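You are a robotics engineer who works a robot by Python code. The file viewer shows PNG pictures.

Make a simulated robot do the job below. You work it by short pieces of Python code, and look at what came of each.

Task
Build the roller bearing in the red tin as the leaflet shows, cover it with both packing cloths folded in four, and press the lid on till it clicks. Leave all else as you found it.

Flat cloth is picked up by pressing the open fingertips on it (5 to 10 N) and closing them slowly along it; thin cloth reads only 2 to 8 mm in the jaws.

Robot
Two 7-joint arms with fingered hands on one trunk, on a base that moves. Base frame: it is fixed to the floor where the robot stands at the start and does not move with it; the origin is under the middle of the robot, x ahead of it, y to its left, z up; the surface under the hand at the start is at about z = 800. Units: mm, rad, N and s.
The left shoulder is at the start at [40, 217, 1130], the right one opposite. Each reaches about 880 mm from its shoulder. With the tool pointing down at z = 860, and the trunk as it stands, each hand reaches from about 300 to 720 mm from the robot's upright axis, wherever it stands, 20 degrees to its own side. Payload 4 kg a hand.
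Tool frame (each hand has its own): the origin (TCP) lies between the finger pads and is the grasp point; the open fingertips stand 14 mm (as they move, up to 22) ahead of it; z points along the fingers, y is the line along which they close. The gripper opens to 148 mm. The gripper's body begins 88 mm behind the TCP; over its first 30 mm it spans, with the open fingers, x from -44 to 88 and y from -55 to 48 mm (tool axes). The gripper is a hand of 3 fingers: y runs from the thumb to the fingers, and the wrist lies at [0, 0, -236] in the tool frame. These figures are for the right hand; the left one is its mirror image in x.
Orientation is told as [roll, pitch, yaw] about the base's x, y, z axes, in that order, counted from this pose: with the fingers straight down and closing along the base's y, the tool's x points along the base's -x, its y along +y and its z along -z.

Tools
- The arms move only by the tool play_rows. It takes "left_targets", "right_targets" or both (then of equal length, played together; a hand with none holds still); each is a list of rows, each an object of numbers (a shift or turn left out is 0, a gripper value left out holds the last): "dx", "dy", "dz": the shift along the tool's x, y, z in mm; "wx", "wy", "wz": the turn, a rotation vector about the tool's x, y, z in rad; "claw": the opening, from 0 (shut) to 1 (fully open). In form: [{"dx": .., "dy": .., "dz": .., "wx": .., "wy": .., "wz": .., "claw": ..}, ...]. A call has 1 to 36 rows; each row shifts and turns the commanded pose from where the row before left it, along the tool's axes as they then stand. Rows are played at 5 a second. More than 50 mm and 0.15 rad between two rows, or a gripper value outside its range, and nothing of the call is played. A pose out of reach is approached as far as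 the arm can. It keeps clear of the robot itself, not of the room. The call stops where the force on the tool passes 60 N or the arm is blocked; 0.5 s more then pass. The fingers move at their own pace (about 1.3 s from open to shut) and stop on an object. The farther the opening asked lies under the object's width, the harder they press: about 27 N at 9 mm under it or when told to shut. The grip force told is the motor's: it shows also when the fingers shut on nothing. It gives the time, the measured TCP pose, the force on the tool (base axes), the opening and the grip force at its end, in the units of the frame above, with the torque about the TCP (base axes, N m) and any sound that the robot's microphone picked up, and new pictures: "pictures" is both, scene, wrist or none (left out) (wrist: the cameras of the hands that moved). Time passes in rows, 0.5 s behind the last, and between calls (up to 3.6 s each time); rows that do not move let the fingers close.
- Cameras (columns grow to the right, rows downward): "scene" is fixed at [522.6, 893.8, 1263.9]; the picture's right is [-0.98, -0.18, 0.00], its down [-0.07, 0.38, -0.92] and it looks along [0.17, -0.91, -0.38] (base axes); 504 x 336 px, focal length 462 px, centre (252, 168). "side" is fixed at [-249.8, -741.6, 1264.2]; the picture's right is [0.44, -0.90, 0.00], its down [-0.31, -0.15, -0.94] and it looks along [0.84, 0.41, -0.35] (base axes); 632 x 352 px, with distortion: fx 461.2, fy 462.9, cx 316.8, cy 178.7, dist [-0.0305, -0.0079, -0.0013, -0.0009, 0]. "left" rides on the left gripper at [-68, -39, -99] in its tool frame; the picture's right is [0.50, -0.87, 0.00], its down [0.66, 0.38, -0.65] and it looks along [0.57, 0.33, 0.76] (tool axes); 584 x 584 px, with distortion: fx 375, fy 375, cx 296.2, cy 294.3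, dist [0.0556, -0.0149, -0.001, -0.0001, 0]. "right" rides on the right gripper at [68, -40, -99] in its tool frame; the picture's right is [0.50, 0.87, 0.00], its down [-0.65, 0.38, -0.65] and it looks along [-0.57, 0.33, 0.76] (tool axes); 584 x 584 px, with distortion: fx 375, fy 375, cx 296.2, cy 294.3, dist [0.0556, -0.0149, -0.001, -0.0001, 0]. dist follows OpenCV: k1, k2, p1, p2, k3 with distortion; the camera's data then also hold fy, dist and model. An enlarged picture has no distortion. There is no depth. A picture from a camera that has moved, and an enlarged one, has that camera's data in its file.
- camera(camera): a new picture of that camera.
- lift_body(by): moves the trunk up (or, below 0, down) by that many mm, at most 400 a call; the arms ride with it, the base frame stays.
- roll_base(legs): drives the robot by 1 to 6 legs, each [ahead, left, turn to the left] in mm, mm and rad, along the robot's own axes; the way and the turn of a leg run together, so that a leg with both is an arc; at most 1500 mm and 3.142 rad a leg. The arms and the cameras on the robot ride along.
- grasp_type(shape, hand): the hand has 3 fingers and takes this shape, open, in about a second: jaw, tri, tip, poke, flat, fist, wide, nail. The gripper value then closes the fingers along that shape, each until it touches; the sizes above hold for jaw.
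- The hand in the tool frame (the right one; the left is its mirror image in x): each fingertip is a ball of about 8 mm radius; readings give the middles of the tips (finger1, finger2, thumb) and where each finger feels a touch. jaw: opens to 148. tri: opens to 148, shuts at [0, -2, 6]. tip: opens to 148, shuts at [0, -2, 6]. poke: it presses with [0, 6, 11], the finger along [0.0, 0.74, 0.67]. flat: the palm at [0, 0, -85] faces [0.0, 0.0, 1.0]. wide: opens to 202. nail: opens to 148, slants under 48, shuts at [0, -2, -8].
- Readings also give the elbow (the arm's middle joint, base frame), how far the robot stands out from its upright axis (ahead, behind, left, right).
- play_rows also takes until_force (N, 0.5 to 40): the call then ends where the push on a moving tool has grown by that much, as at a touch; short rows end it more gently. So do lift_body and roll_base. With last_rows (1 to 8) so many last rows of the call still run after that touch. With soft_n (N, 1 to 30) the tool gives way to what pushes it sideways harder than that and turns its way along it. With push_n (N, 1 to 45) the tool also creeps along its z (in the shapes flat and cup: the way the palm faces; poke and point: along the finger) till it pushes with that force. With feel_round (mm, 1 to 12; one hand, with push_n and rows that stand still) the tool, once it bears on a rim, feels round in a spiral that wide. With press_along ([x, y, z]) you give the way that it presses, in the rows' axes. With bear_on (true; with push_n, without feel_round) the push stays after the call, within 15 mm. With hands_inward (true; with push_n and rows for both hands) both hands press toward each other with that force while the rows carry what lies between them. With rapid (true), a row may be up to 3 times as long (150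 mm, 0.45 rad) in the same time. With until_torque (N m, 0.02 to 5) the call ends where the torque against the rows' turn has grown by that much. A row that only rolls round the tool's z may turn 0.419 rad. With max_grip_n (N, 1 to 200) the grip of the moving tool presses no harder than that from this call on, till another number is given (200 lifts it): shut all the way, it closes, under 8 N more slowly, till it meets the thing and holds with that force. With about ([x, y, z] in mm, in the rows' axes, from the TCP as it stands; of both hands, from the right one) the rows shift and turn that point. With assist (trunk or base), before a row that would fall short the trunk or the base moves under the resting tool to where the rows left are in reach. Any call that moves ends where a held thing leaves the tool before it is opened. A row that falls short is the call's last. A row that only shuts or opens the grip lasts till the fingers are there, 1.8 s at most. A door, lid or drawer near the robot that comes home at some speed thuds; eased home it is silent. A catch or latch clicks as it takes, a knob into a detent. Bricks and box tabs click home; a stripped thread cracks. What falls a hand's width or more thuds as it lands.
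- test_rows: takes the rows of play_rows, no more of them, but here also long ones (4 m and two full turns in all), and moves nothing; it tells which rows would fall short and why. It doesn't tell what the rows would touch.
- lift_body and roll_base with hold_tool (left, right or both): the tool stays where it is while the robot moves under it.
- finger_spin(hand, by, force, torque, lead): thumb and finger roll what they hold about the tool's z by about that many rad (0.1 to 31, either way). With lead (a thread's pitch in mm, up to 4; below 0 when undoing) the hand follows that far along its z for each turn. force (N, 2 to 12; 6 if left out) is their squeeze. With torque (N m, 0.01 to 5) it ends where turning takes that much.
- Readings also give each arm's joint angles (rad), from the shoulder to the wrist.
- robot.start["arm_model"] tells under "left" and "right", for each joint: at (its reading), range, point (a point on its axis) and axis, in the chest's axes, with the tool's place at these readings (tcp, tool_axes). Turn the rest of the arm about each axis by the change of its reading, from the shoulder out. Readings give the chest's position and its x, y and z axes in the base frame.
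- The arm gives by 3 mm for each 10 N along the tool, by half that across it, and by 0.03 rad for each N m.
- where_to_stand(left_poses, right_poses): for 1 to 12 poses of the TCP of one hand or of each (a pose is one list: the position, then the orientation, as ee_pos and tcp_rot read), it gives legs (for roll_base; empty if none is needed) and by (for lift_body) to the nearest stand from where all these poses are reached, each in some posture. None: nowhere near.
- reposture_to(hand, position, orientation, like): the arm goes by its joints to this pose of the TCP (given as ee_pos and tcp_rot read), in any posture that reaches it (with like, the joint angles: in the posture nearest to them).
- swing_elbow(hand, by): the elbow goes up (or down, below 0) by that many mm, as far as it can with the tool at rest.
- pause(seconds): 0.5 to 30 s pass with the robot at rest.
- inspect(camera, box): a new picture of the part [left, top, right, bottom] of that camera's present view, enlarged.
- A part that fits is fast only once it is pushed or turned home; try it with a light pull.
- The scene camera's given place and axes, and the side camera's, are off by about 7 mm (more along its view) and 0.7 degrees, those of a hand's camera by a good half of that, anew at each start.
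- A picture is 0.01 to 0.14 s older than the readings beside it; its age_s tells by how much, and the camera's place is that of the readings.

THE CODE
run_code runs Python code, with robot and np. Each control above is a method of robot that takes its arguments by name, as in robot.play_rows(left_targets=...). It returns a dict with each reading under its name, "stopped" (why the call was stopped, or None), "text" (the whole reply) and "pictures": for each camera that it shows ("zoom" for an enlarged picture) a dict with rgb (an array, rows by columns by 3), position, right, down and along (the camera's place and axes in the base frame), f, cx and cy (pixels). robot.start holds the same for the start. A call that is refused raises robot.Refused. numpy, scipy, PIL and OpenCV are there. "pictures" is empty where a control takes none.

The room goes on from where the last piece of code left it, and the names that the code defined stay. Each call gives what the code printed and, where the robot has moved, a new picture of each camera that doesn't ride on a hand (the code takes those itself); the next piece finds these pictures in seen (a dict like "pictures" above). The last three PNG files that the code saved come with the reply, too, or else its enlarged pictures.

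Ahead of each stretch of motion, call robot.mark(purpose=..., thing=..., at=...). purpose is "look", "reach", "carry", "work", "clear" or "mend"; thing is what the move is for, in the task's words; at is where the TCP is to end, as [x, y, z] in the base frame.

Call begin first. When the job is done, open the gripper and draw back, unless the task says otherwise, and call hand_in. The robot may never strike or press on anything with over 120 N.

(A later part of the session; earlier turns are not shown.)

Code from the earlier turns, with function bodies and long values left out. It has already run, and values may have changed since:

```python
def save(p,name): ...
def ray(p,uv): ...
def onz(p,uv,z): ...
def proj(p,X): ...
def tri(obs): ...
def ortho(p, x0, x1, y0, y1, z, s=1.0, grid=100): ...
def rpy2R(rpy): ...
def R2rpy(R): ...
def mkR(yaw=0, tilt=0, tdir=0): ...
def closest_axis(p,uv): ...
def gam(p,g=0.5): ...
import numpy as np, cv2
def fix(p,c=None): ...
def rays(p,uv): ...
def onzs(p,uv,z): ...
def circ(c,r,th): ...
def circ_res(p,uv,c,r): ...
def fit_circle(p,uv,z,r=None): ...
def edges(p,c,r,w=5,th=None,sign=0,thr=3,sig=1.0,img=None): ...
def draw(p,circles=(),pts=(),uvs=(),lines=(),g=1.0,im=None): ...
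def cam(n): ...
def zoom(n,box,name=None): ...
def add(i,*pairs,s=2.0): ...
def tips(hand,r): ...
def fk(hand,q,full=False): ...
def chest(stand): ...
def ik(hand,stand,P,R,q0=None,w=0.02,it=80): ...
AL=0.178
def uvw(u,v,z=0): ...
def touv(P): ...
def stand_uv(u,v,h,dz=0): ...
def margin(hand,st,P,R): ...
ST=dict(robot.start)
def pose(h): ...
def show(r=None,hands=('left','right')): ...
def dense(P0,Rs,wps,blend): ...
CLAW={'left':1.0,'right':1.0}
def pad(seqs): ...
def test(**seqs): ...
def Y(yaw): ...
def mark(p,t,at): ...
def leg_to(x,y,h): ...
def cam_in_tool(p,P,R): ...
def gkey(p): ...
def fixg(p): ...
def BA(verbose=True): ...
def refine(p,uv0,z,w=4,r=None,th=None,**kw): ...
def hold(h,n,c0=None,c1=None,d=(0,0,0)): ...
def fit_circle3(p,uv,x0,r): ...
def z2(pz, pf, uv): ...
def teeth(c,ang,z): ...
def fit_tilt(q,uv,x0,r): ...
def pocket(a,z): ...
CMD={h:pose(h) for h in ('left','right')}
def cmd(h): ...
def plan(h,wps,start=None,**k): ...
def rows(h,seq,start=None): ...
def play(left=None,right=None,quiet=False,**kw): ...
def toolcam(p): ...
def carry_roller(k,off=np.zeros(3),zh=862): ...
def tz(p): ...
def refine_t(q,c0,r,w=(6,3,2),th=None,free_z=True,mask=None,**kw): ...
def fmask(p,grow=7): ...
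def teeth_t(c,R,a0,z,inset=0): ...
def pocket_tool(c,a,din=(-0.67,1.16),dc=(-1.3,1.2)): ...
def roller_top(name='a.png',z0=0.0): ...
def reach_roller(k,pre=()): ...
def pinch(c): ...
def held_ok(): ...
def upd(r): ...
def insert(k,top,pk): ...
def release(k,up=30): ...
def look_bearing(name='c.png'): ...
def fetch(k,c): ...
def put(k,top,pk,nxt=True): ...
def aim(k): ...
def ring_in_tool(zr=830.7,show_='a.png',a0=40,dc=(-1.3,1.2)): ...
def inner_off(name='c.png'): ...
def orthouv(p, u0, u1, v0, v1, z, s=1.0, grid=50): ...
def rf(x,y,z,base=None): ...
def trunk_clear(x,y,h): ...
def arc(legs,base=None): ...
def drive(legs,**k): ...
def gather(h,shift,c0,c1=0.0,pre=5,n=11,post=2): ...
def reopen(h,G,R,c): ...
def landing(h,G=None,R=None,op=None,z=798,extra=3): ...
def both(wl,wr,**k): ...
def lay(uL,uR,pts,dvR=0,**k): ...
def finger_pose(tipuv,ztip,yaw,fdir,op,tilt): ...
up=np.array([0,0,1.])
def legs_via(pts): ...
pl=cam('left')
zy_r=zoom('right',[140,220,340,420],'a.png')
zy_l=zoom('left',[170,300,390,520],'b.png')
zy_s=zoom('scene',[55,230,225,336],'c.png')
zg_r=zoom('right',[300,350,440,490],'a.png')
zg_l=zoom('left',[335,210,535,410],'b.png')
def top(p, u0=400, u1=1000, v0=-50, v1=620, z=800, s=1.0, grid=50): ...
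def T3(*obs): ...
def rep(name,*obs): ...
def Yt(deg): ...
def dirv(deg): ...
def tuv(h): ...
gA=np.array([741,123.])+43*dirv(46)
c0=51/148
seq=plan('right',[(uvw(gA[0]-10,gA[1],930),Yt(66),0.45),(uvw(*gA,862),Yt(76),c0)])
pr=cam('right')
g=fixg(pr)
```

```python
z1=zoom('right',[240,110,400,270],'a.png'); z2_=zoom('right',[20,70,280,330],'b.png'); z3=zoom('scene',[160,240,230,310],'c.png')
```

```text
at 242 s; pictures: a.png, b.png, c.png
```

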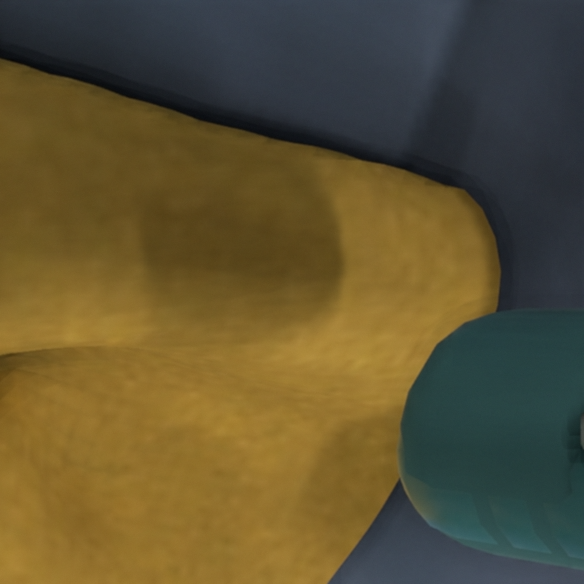

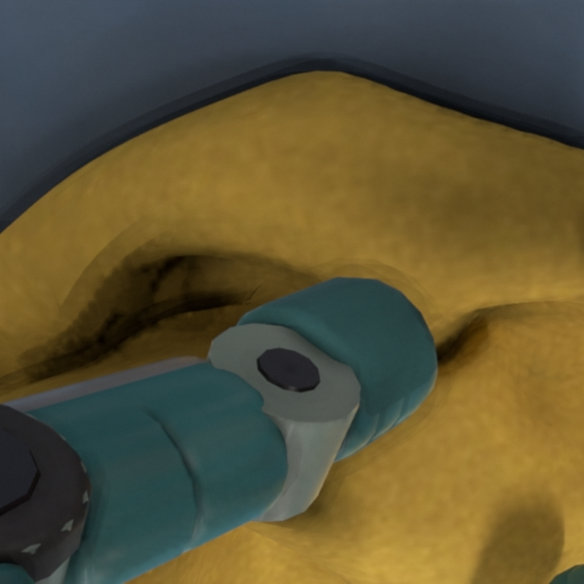

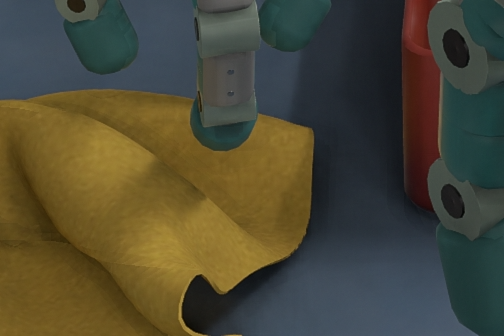

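```python
tipB=np.array([778,262.]);gB=tipB-33.5*dirv(-2)
wl=[(uvw(gB[0]-10,gB[1]+30,900),Yt(98),0.42),(uvw(*gB,850),Yt(88),c0)]
wr=[(uvw(760,135,905),Yt(72),None),(uvw(690,40,945),Yt(50),None)]
s=both(wl,wr);print(len(s['left']),min(np.linalg.norm(a[0]-b[0]) for a,b in zip(s['left'],s['right'])))
test(**s)
mark('reach','yellow packing cloth corner',uvw(*gB,817))
r=play(**s)
pl=cam('left');g=fixg(pl)
save(draw(g,pts=landing('left',z=800,extra=0)+[uvw(*gB,800)]),'a.png')
pr=cam('right');save(pr,'b.png')
```

```text
13 245.53578124891771
13 rows: every row is in reach
left fingertips at the last pose, as now bent (base frame): [[646.0, 442.0, 841.0], [663.0, 334.0, 840.0], [747.0, 402.0, 840.0]]
right fingertips at the last pose, as now bent (base frame): [[644.0, 144.0, 939.0], [672.0, 193.0, 939.0], [700.0, 144.0, 939.0]]
t 245.6 stopped None base [116.2, 316.3, 0.181] chest [121.2, 313.9, 1129.5] []
  left [685.3, 393.0, 846.2] [0.007, -0.014, 1.71] F [-0.6, 0.6, 0.8] T [0.02, 0.02, -0.01] w 50.2 gf 0.0 q [1.52, 0.024, -1.639, 1.065, -2.154, 1.81, 0.435] elb [479.1, 578.2, 1110.9]
  right [672.0, 160.6, 943.5] [0.003, 0.005, 1.046] F [0.4, -0.4, 0.4] T [0.01, 0.06, 0.01] w 50.5 gf 0.1 q [1.958, 0.731, -2.004, 1.681, -1.803, 1.656, 1.068] elb [505.3, -60.6, 1229.4]
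   meas-cmd left [-0.9  2.2 -3.8]
   meas-cmd right [-0.  -0.9 -1.5]
at 246 s; pictures: scene, side, a.png, b.png
```

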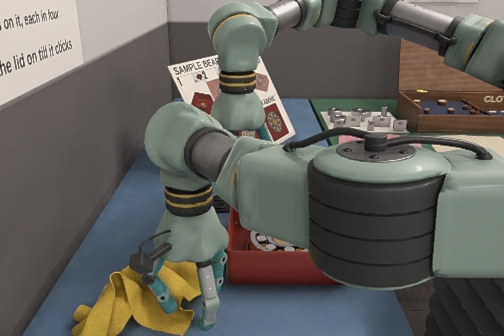

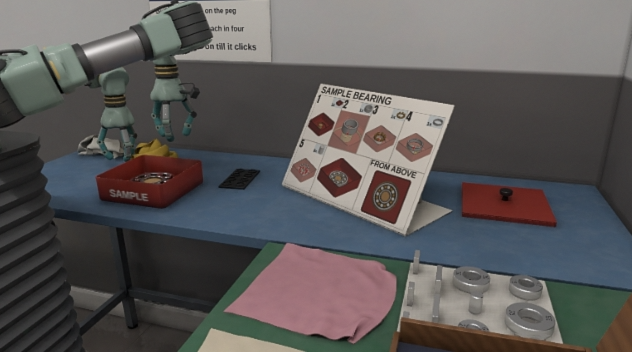

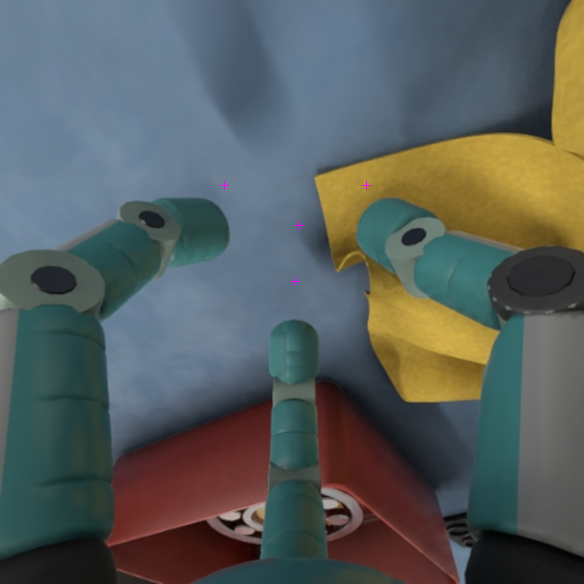

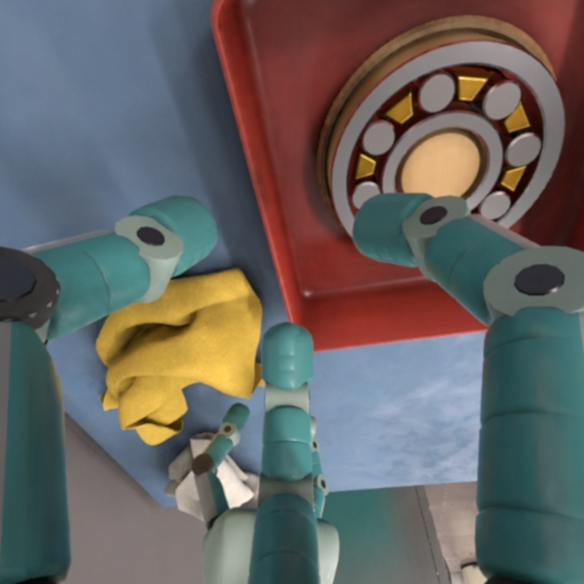

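```python
CMD['left']=(pose('left')[0],CMD['left'][1])
gB2=np.array(touv(pose('left')[0]))+np.array([0,-3.5])
mark('work','yellow packing cloth: draw the corner out of its pleat',uvw(*(gB2+70*dirv(130)),817))
seq=plan('left',[(uvw(*gB2,828),None,None),(uvw(*gB2,812),None,None)],v=6,acc=6)
r=play(left=seq,until_force=4)
P,R=cmd('left');print(tuv('left'))
seq=plan('left',[(P+uvw(*(70*dirv(130)),0),None,None)],v=8,acc=4)
r=play(left=seq,push_n=6)
print(tuv('left'))
pl=cam('left');g=fixg(pl);save(g,'a.png')
pr=cam('right');zoom('right',[60,230,320,490],'b.png')
```

```text
t 247.9 stopped stopped in row 7 (left hand): the force on the tool changed by as much as was asked; the commanded pose now lies on the row's line, as far along as the tool got base [116.2, 316.3, 0.181] chest [121.4, 313.7, 1129.5] []
  left [686.1, 390.1, 816.1] [0.005, -0.015, 1.711] F [-1.0, -0.5, 1.1] T [0.05, -0.04, 0.01] w 51.2 gf 0.2 q [1.468, 0.007, -1.651, 1.03, -2.169, 1.759, 0.445] elb [480.2, 576.2, 1089.0]
   meas-cmd left [0. 0. 0.]
[744.3 262.5 816.1]
t 250.8 stopped None base [116.2, 316.3, 0.181] chest [120.0, 314.9, 1130.6] [('left_touch', [None, [29.1, 13.3, 14.7], None])]
  left [630.9, 434.8, 814.7] [0.001, -0.01, 1.709] F [0.0, -1.1, 5.4] T [-0.09, -0.14, 0.02] w 51.5 gf 0.1 q [1.463, 0.229, -1.651, 1.431, -2.213, 1.759, 0.627] elb [460.4, 652.7, 1088.9]
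   meas-cmd left [0. 0. 0.]
[697.9 316.2 814.7]
at 251 s; pictures: scene, side, a.png, b.png
```

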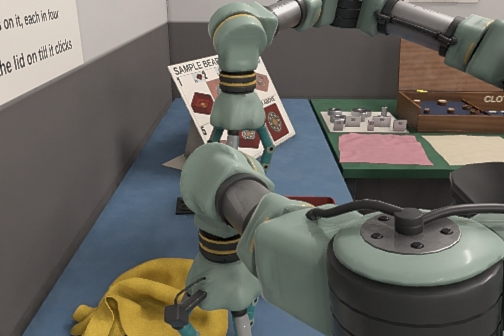

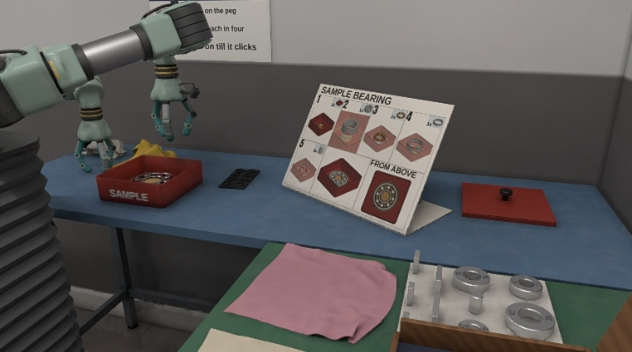

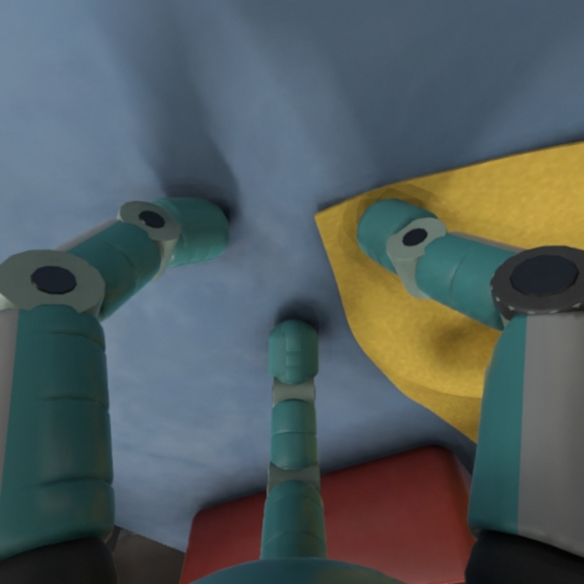

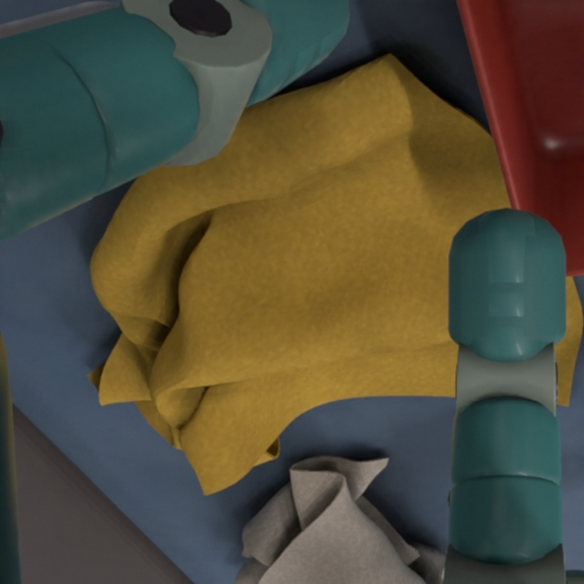

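```python
def uvz(p,px,z=800): return np.array(touv(onz(fixg(p),px,z)))
cB=uvz(pl,(315,215));e1=uvz(pl,(470,160));e2=uvz(pl,(352,335),803);e3=uvz(pl,(400,390),803)
ang=lambda d:np.degrees(np.arctan2(d[1],d[0]))
print(cB,ang(e1-cB),np.linalg.norm(e1-cB),ang(e2-cB),np.linalg.norm(e2-cB),ang(e3-cB),np.linalg.norm(e3-cB))
save(top(pl,640,860,160,400,801,0.4,20),'a.png')
```

```text
[714.834 328.024] -10.841437523676301 49.520175646204095 -104.73863255227906 57.83591841440459 -96.90064555545392 103.727182529439
at 251 s; pictures: a.png
```

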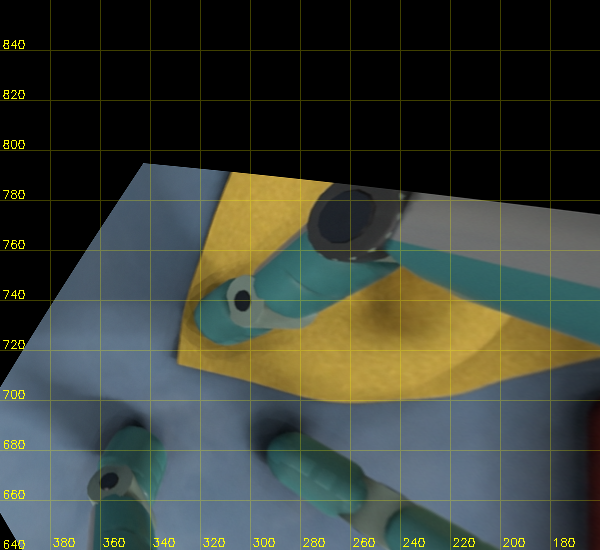

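```python
gB=cB+45*dirv(-58)
P,R=cmd('left')
mark('reach','yellow packing cloth corner',uvw(*gB,816))
seq=plan('left',[(P+up*16,None,None),(uvw(*gB,836),Yt(91),None),(uvw(*gB,820),None,None)],v=14,acc=7,blend=12)
P2,R2=seq[-1][0],seq[-1][1]
r=play(left=seq)
P,R=cmd('left')
r=play(left=[(P,R,None)]*5,push_n=9)
print(tuv('left'),ST['left_fingertips'])
pl=cam('left');save(pl,'a.png')
```

```text
t 252.7 stopped None base [116.2, 316.3, 0.181] chest [121.9, 314.0, 1130.1] []
  left [675.4, 417.2, 816.6] [0.003, -0.006, 1.773] F [-0.3, 0.2, 0.1] T [0.02, 0.03, 0.03] w 51.3 gf 0.1 q [1.47, 0.103, -1.646, 1.155, -2.175, 1.749, 0.543] elb [471.1, 606.7, 1093.3]
   meas-cmd left [-0.3  1.1 -3.4]
t 254.0 stopped None base [116.2, 316.3, 0.181] chest [121.2, 314.5, 1130.2] []
  left [677.4, 416.8, 814.9] [0.001, -0.001, 1.773] F [-1.7, 0.4, 8.8] T [-0.05, 0.13, -0.04] w 51.7 gf 0.1 q [1.464, 0.101, -1.646, 1.148, -2.173, 1.744, 0.539] elb [471.0, 605.3, 1092.1]
   meas-cmd left [0. 0. 0.]
[740.5 290.3 814.9] [[-28.8, 16.1, 5.7], [28.8, 17.3, 6.6], [-0.6, -33.7, 6.0]]
at 254 s; pictures: scene, side, a.png
```

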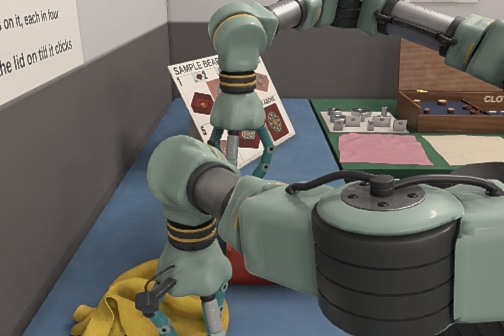

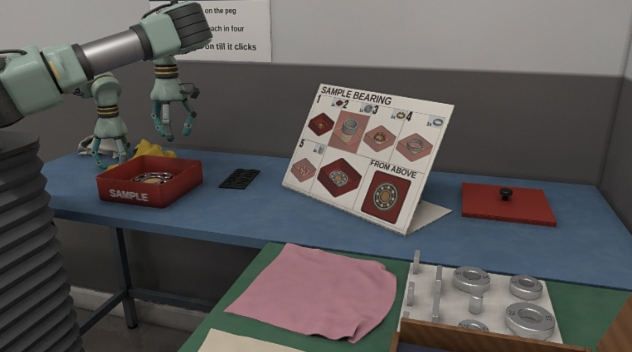

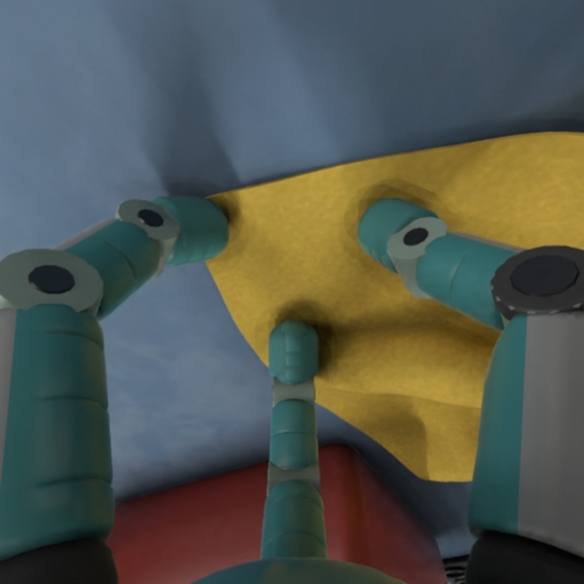

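```python
def close_seq(h,dz=-4.0,n=10,post=2,shift=(0,0)):
    P,R=cmd(h);c=CLAW[h];sh=uvw(shift[0],shift[1],0)
    return [(P+up*dz*(k/n)**1.3+sh*k/n,R,c*(1-k/n)) for k in range(1,n+1)]+[(P+up*dz+sh,R,0.0)]*post
mark('work','pinch the yellow packing cloth',pose('left')[0])
r=play(left=close_seq('left'),push_n=8,max_grip_n=18)
print(tuv('left'),ST['left_fingertips'])
pl=cam('left');save(pl,'a.png')
```

```text
t 259.0 stopped None base [116.2, 316.3, 0.181] chest [121.3, 314.6, 1130.2] []
  left [677.9, 416.2, 810.9] [-0.001, -0.001, 1.773] F [-0.3, 0.4, 8.7] T [0.03, -0.03, 0.03] w 17.1 gf 18.2 q [1.459, 0.098, -1.648, 1.143, -2.175, 1.735, 0.543] elb [469.9, 608.6, 1090.4]
   meas-cmd left [0. 0. 0.]
[740.9 289.6 810.9] [[-8.0, 4.2, 2.4], [7.1, 3.1, 2.4], [0.7, -8.8, 2.2]]
at 259 s; pictures: scene, side, a.png
```

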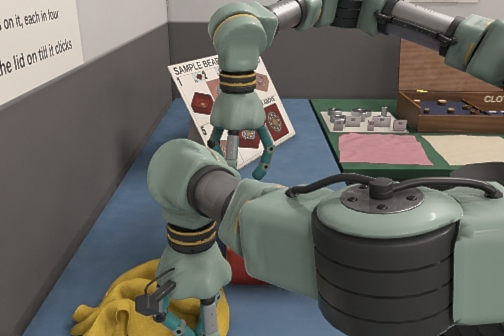

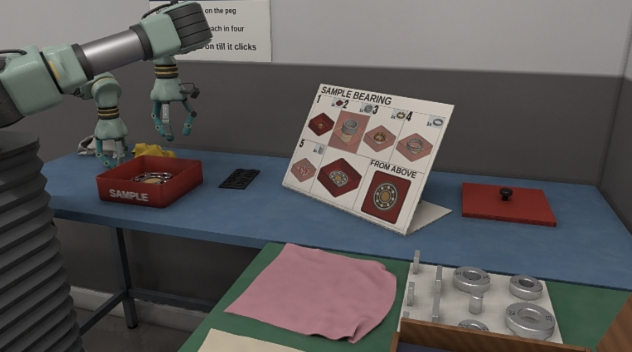

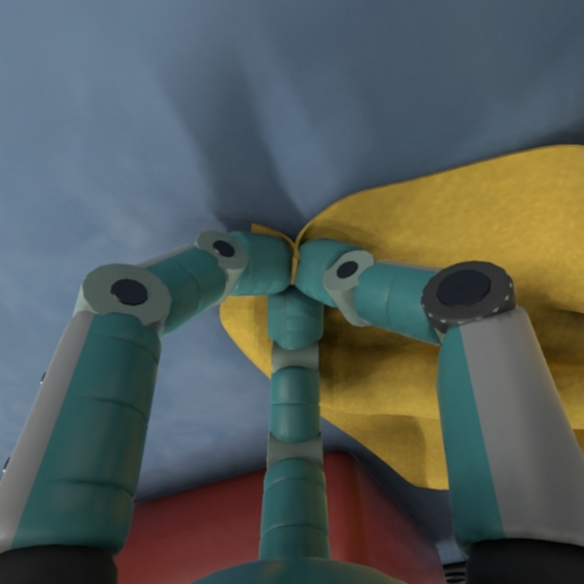

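```python
P,R=cmd('left')
wl=[(P+up*40,None,None),(uvw(725,300,1000),None,None),(uvw(660,350,1200),mkR(AL+np.radians(100),0.5,AL-0.3),None)]
seq=plan('left',wl,v=30,acc=6)
test(left=seq)
print(len(seq))
```

```text
19 rows: every row is in reach
left fingertips at the last pose, as now bent (base frame): [[583.0, 467.0, 1192.0], [588.0, 453.0, 1196.0], [596.0, 464.0, 1199.0]]
19
at 259 s; pictures: scene, side
```

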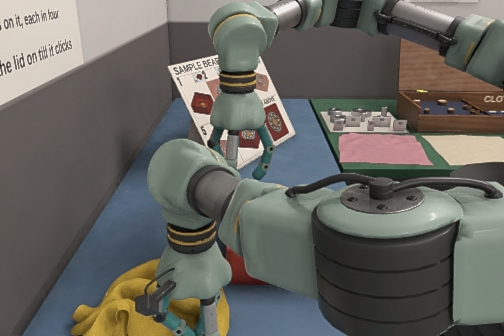

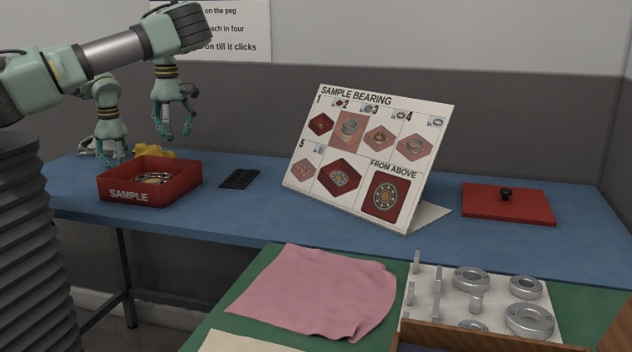

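```python
wl=[(P+up*40,None,None),(uvw(750,280,1000),None,None),(uvw(745,290,1200),mkR(AL+np.radians(91),0.6,AL-0.3),None)]
seq=plan('left',wl,v=30,acc=6)
test(left=seq)
mark('work','shake out the yellow packing cloth',seq[-1][0])
r=play(left=seq)
pl=cam('left');save(pl,'a.png');pr=cam('right');save(pr,'b.png')
```

```text
18 rows: every row is in reach
left fingertips at the last pose, as now bent (base frame): [[678.0, 423.0, 1191.0], [681.0, 409.0, 1195.0], [690.0, 418.0, 1200.0]]
t 263.0 stopped None base [116.2, 316.3, 0.181] chest [119.5, 314.7, 1130.3] []
  left [681.8, 416.4, 1196.9] [-0.569, 0.172, 1.715] F [0.3, 0.7, 0.2] T [-0.04, 0.02, -0.02] w 13.2 gf 17.7 q [2.056, 0.272, -1.421, 1.504, -2.199, 1.857, 0.693] elb [414.5, 661.1, 1303.0]
   meas-cmd left [-0.1 -0.9 -3.1]
at 265 s; pictures: scene, side, a.png, b.png
```

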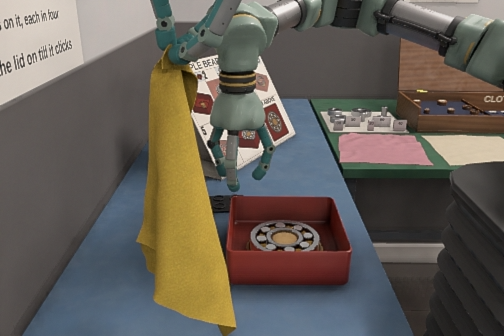

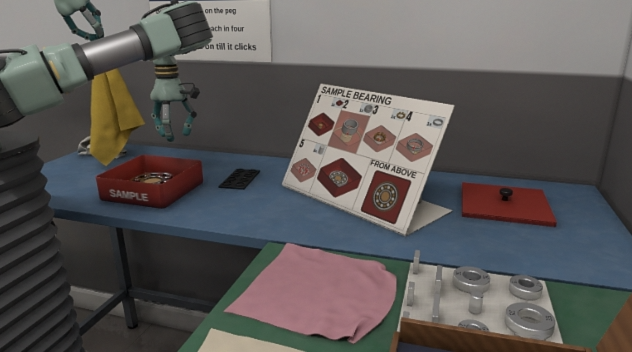

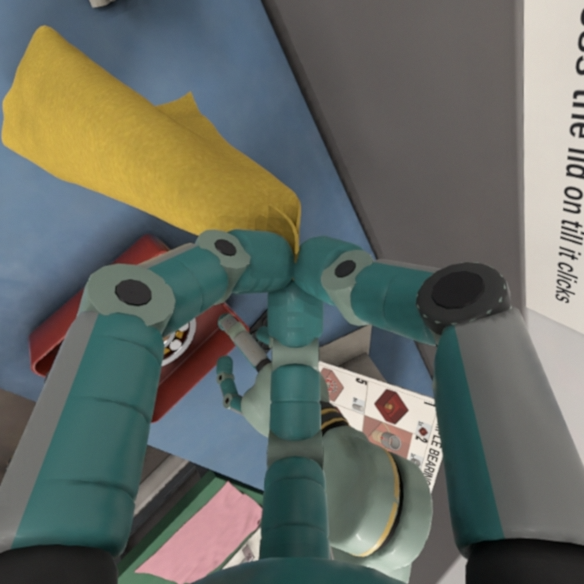

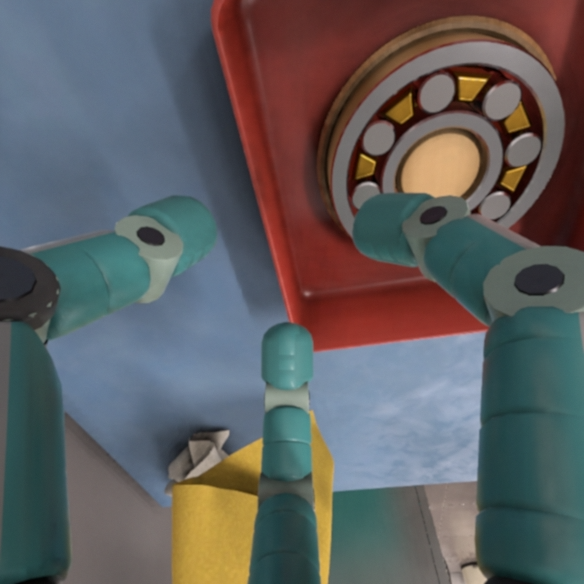

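```python
zs=zoom('scene',[20,36,400,336],'a.png'); zd=zoom('side',[30,55,230,175],'b.png'); zr=zoom('right',[160,394,350,584],'c.png')
```

```text
at 268 s; pictures: a.png, b.png, c.png
```

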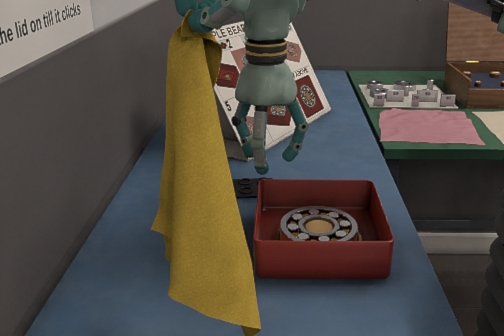

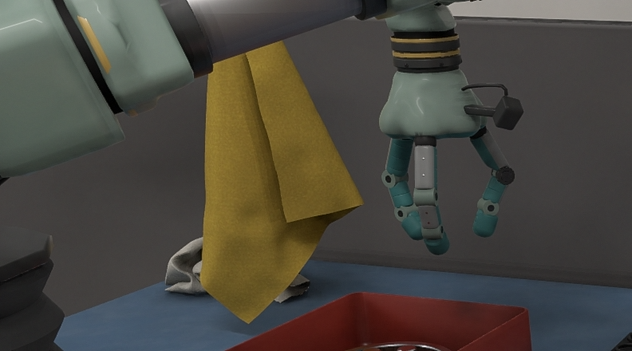

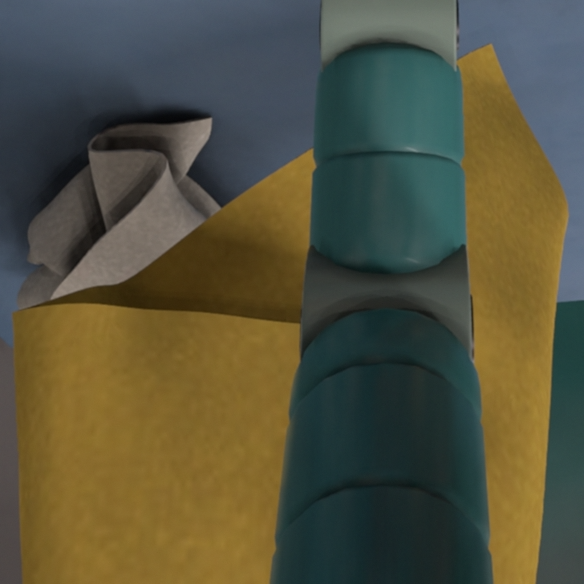

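```python
pl=cam('left');pr=cam('right');ps=cam('scene')
zs=zoom('scene',[20,36,400,336],'a.png'); zd=zoom('side',[30,55,230,175],'b.png'); zr=zoom('right',[160,394,350,584])
save(pl,'c.png')
D=rep('D',(zd,(248,323)),(zr,(494,44)))
F=rep('foldR',(zd,(363,204)),(zr,(14,312)))
C=rep('C',(zs,(152,230)),(pl,(192,92)))
F2=rep('foldL',(zs,(170,294)),(pl,(45,27)))
F3=rep('foldfront',(zd,(202,275)),(zr,(567,215)))
Bp=pose('left')[0]
for X in (D,F,C,F2,F3): print(np.linalg.norm(X-Bp).round())
o,d=zd['position'],rays(fixg(zd),np.array([[286,221.]]))
print(d)
```

```text
D uv [704.5 300. ] z 817.8 res [[0.3, 0.4], [0.4, 1.5]]
foldR uv [810.8 220.8] z 925.6 res [[0.1, 0.1], [0.0, 0.8]]
C uv [811.2 289.1] z 959.1 res [[-2.5, -0.2], [-2.4, 2.6]]
foldL uv [767.9 367.7] z 933.6 res [[6.7, -0.4], [5.8, -8.1]]
foldfront uv [687.3 329.3] z 868.3 res [[2.8, 4.3], [3.6, 17.2]]
381.0
287.0
247.0
276.0
336.0
(array([-258.751, -743.068, 1258.902]), array([[ 0.622,  0.75 , -0.223]]))
at 268 s; pictures: a.png, b.png, c.png
```

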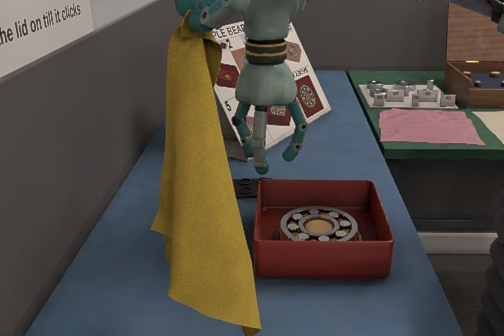

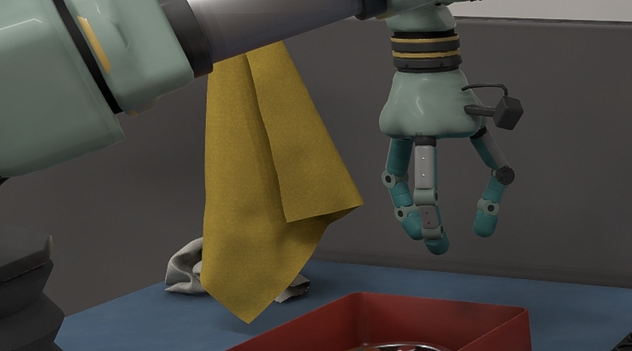

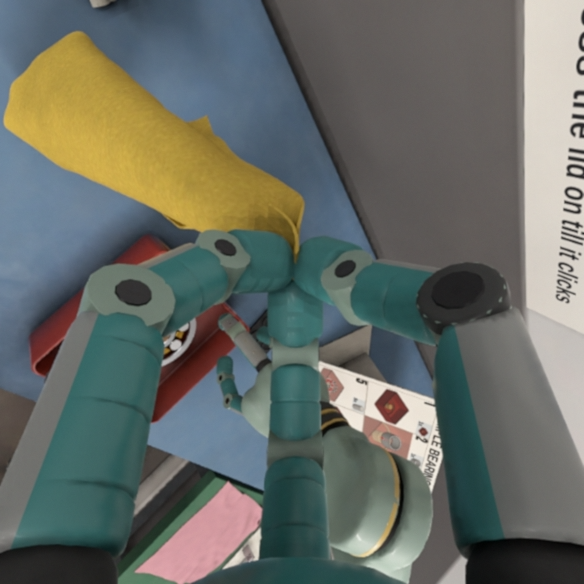

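```python
def Rt(yaw,tilt=0,tdir=0): return mkR(AL+np.radians(yaw),np.radians(tilt),AL+np.radians(tdir))
wl=[(uvw(715,340,1235),Rt(21,34,-17),None)]
wr=[(uvw(700,90,985),Rt(80,45,79),None),(uvw(722,175,1000),Rt(109,90,79),0.38)]
s=both(wl,wr);print(len(s['left']))
test(**s)
mark('reach','second corner of the yellow packing cloth',uvw(738,280,1005))
r=play(**s)
robot.pause(seconds=1.5)
pr=cam('right');save(pr,'a.png');zd=zoom('side',[0,30,220,160],'b.png');zs=zoom('scene',[40,20,340,336],'c.png')
```

```text
18
18 rows: every row is in reach
left fingertips at the last pose, as now bent (base frame): [[650.0, 469.0, 1232.0], [640.0, 460.0, 1225.0], [649.0, 453.0, 1232.0]]
right fingertips at the last pose, as now bent (base frame): [[679.0, 305.0, 965.0], [651.0, 305.0, 1016.0], [708.0, 305.0, 1015.0]]
t 272.1 stopped None base [116.2, 316.3, 0.181] chest [119.2, 314.6, 1130.3] []
  left [643.1, 460.8, 1230.7] [-0.389, -0.45, 0.634] F [-0.5, -0.1, -0.3] T [-0.03, -0.03, -0.02] w 13.1 gf 18.2 q [2.231, 0.407, -1.548, 1.59, -1.976, 1.773, -0.525] elb [365.2, 699.1, 1342.9]
  right [679.8, 298.0, 998.9] [-1.563, -1.048, 3.118] F [0.4, -0.1, -0.2] T [-0.04, -0.01, -0.01] w 56.1 gf 0.1 q [0.951, 0.878, -1.012, 1.593, -0.684, 0.906, -0.675] elb [458.1, -113.3, 996.1]
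   meas-cmd left [-0.4 -0.4 -4.3]
   meas-cmd right [ 0.2 -2.1 -1.1]
at 274 s; pictures: scene, side, a.png, b.png, c.png
```

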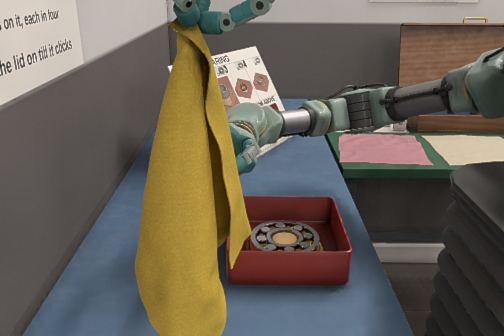

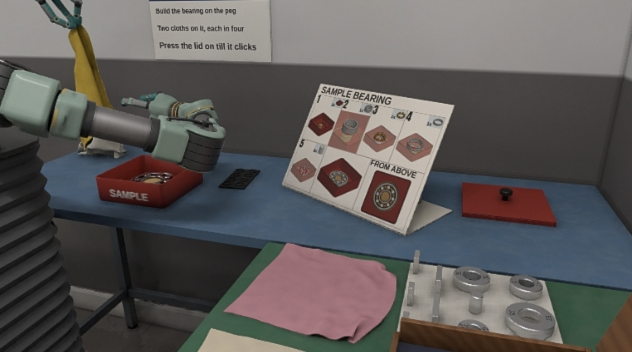

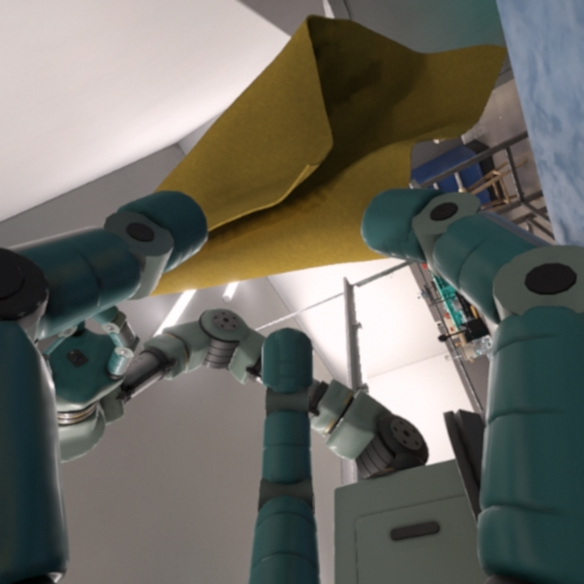

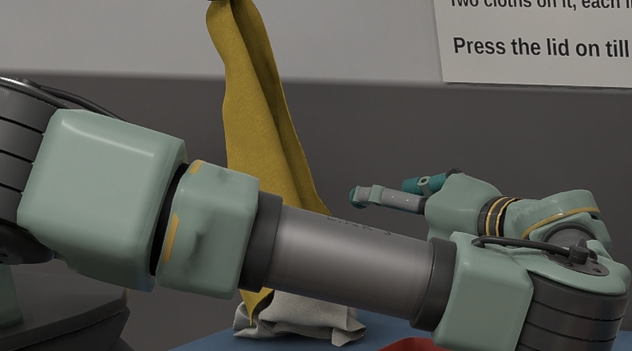

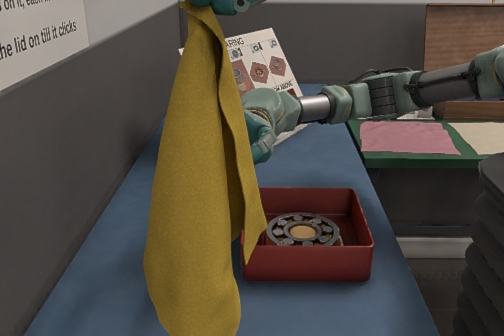

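```python
pl=cam('left');pr=cam('right');save(pl,'a.png');zr=zoom('right',[200,0,460,260],'b.png')
g=fixg(pr);o,d=rays(g,np.array([[333,145.]]));d=d[0];Bp=pose('left')[0]
for t in range(160,330,15):
    X=o+d*t;print(t,touv(X).round(),X[2].round(),np.linalg.norm(X-Bp).round(),proj(fixg(pl),X).round(),proj(fixg(zd),X).round(),proj(fixg(zs),X).round())
```

```text
160 [749. 226.] 969.0 288.0 [[375. 207.]] [[372. 230.]] [[201. 203.]]
175 [747. 241.] 970.0 281.0 [[362. 211.]] [[359. 229.]] [[201. 207.]]
190 [745. 255.] 971.0 275.0 [[348. 216.]] [[346. 228.]] [[201. 212.]]
205 [743. 270.] 972.0 269.0 [[335. 220.]] [[334. 226.]] [[202. 217.]]
220 [741. 285.] 973.0 264.0 [[321. 225.]] [[321. 225.]] [[202. 223.]]
235 [739. 300.] 975.0 260.0 [[307. 230.]] [[308. 223.]] [[202. 228.]]
250 [737. 315.] 976.0 257.0 [[293. 234.]] [[296. 222.]] [[202. 234.]]
265 [735. 330.] 977.0 255.0 [[279. 239.]] [[283. 221.]] [[202. 241.]]
280 [733. 344.] 978.0 253.0 [[265. 244.]] [[271. 219.]] [[202. 247.]]
295 [730. 359.] 979.0 253.0 [[251. 248.]] [[258. 218.]] [[202. 254.]]
310 [728. 374.] 980.0 253.0 [[236. 253.]] [[246. 217.]] [[202. 262.]]
325 [726. 389.] 981.0 254.0 [[222. 258.]] [[234. 215.]] [[202. 270.]]
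at 274 s; pictures: a.png, b.png
```

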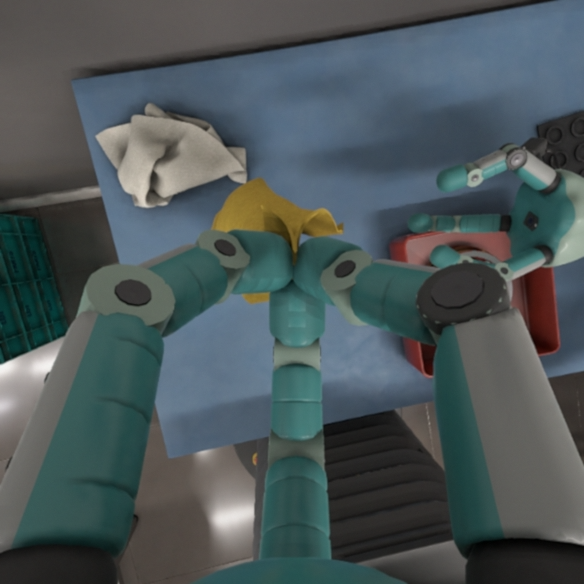

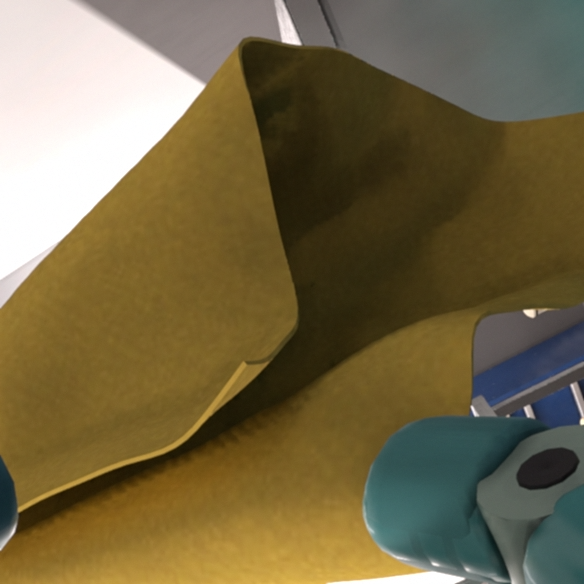

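```python
zl=zoom('left',[265,175,375,285],'a.png')
zr2=zoom('right',[260,110,370,220],'b.png')
```

```text
at 274 s; pictures: a.png, b.png
```

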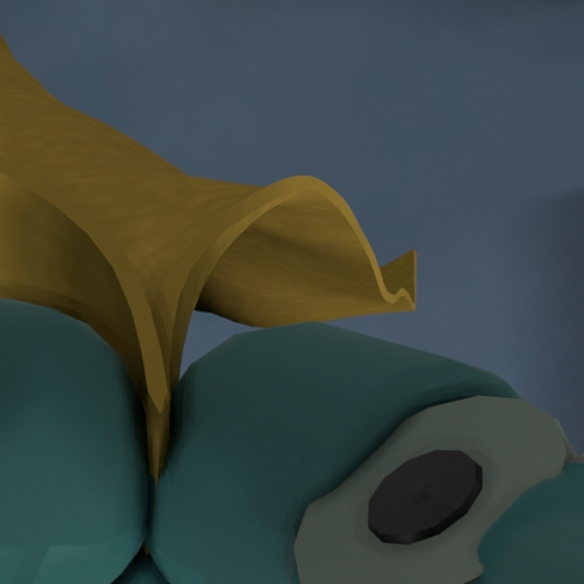

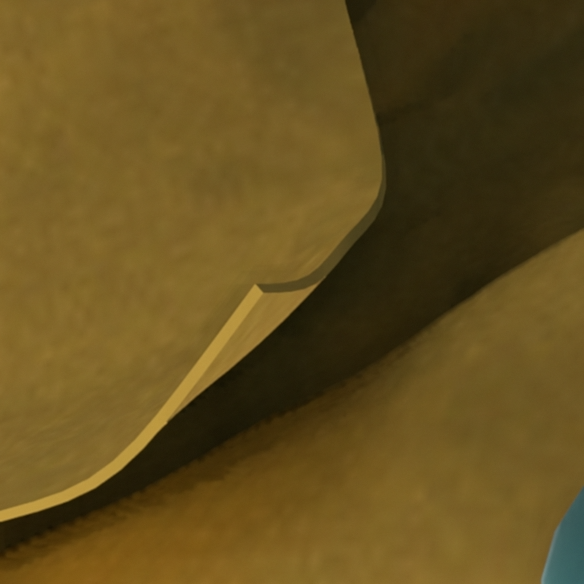

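```python
C=rep('C',(zl,(415,250)),(zr2,(260,289)))
C1=rep('Cedge',(zl,(415,308)),(zr2,(165,423)))
# ray of edge points of the right camera, crossed with the left camera's edge
for px in [(381,195),(100,480),(0,515)]:
    o,d=rays(fixg(zr2),np.array([px],float));d=d[0]
    print(px,[(tuple(np.r_[touv(o+d*t),(o+d*t)[2]].round()),tuple(proj(fixg(zl),o+d*t).round().ravel())) for t in (180,195,210,225,240)])
print(np.linalg.norm(C-Bp))
```

```text
C uv [739.8 265.1] z 986.7 res [[-1.8, -5.6], [5.1, 10.5]]
Cedge uv [730.7 270.5] z 1002.5 res [[-4.8, -12.7], [10.1, 22.1]]
(381, 195) [((np.float64(746.0), np.float64(245.0), np.float64(971.0)), (np.float64(491.0), np.float64(201.0))), ((np.float64(744.0), np.float64(260.0), np.float64(972.0)), (np.float64(419.0), np.float64(225.0))), ((np.float64(742.0), np.float64(275.0), np.float64(974.0)), (np.float64(347.0), np.float64(249.0))), ((np.float64(739.0), np.float64(290.0), np.float64(975.0)), (np.float64(274.0), np.float64(274.0))), ((np.float64(737.0), np.float64(305.0), np.float64(976.0)), (np.float64(201.0), np.float64(299.0)))]
(100, 480) [((np.float64(737.0), np.float64(239.0), np.float64(1003.0)), (np.float64(578.0), np.float64(225.0))), ((np.float64(735.0), np.float64(253.0), np.float64(1006.0)), (np.float64(508.0), np.float64(254.0))), ((np.float64(732.0), np.float64(267.0), np.float64(1010.0)), (np.float64(437.0), np.float64(283.0))), ((np.float64(729.0), np.float64(281.0), np.float64(1014.0)), (np.float64(364.0), np.float64(313.0))), ((np.float64(726.0), np.float64(296.0), np.float64(1018.0)), (np.float64(289.0), np.float64(344.0)))]
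(0, 515) [((np.float64(739.0), np.float64(236.0), np.float64(1011.0)), (np.float64(603.0), np.float64(208.0))), ((np.float64(737.0), np.float64(250.0), np.float64(1016.0)), (np.float64(534.0), np.float64(236.0))), ((np.float64(734.0), np.float64(264.0), np.float64(1021.0)), (np.float64(463.0), np.float64(264.0))), ((np.float64(732.0), np.float64(279.0), np.float64(1025.0)), (np.float64(390.0), np.float64(294.0))), ((np.float64(729.0), np.float64(293.0), np.float64(1030.0)), (np.float64(314.0), np.float64(324.0)))]
256.3875109928658
at 274 s; pictures: none, as the robot has not moved
```

```python
def plane(p,a,b):
    o,d=rays(fixg(p),np.array([a,b],float));n=np.cross(d[0],d[1]);n/=np.linalg.norm(n);return n,n@o
n1,k1=plane(zs,(236,90),(266,225));n2,k2=plane(pr,(200,287),(365,260))
for z in (960,1000,1040,1080):
    X=np.linalg.solve(np.array([n1,n2,[0,0,1]]),[k1,k2,z]);print(z,touv(X).round(),proj(fixg(pl),X).round(),proj(fixg(zd),X).round())
print(ST['right_fingertips'])
```

```text
960 [663. 284.] [[332. 297.]] [[274. 252.]]
1000 [670. 296.] [[327. 299.]] [[262. 213.]]
1040 [676. 308.] [[320. 301.]] [[251. 174.]]
1080 [682. 319.] [[311. 303.]] [[239. 134.]]
[[30.8, 17.3, 6.4], [-30.7, 17.8, 6.0], [-1.2, -36.7, 5.1]]
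at 274 s; pictures: none, as the robot has not moved
```

```python
CMD['right']=(pose('right')[0],CMD['right'][1])
seq=plan('right',[(uvw(730,240,991),None,None),(uvw(737,286,991),None,0.34)],v=25,acc=8,blend=30)
r=play(right=seq)
print(tuv('right'))
pr=cam('right');save(pr,'a.png');zl=zoom('left',[250,150,430,330],'b.png')
```

```text
t 275.9 stopped None base [116.2, 316.3, 0.181] chest [121.4, 316.1, 1129.9] []
  right [674.9, 414.0, 991.1] [-1.566, -1.05, 3.121] F [-0.6, -0.3, 0.1] T [-0.01, 0.01, 0.04] w 50.3 gf 0.0 q [1.026, 0.661, -1.133, 1.592, -0.724, 0.649, -0.534] elb [493.1, -40.3, 982.8]
   meas-cmd right [0.2 2.  0.1]
[737.5 288.  991.1]
at 278 s; pictures: scene, side, a.png, b.png
```

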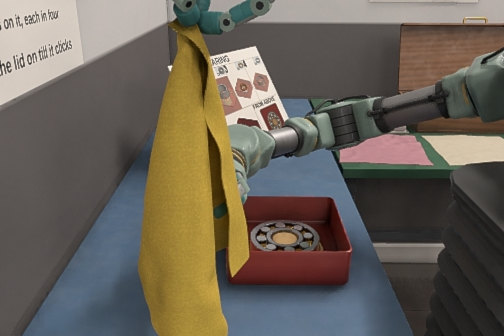

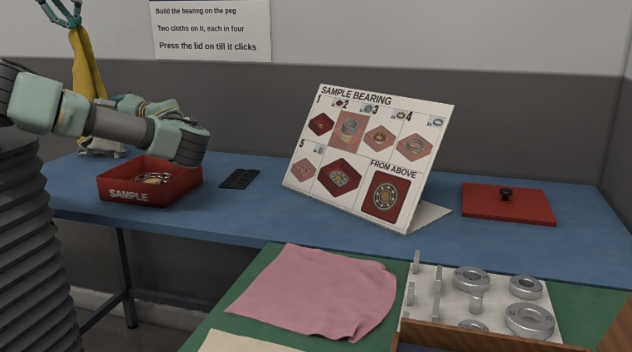

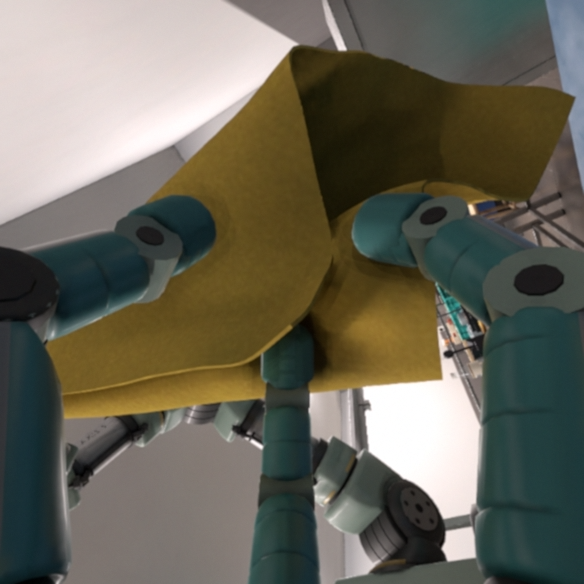

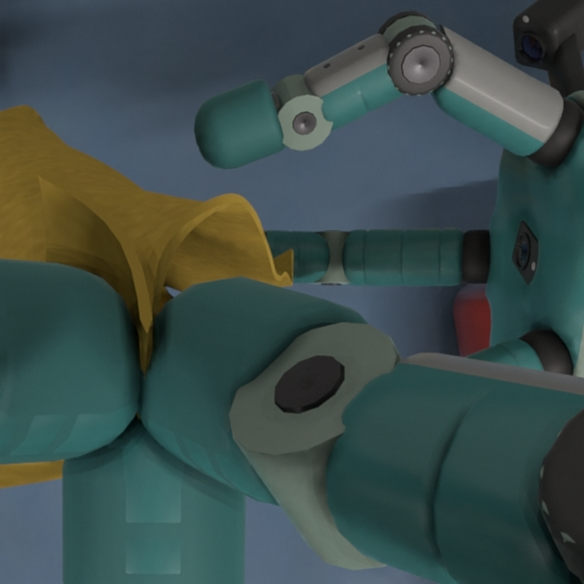

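```python
P,R=cmd('right')
mark('work','pinch the second corner of the yellow packing cloth',P)
r=play(right=[(P,R,0.34*(1-k/5)) for k in range(1,6)]+[(P,R,0)]*2,max_grip_n=20)
print(ST['right_fingertips'])
pr=cam('right');save(pr,'a.png');zl=zoom('left',[250,150,430,330],'b.png')
```

```text
t 281.1 stopped None base [116.2, 316.3, 0.181] chest [121.4, 316.0, 1129.9] []
  right [674.7, 414.0, 991.3] [-1.566, -1.05, 3.121] F [0.1, 0.5, -0.2] T [-0.02, 0.03, 0.01] w 0.2 gf 19.8 q [1.026, 0.661, -1.134, 1.592, -0.724, 0.648, -0.532] elb [493.1, -40.3, 982.8]
   meas-cmd right [-0.   2.   0.3]
[[5.8, 2.4, 8.6], [-8.1, 4.9, 8.1], [0.0, -7.2, 7.2]]
at 283 s; pictures: scene, side, a.png, b.png
```

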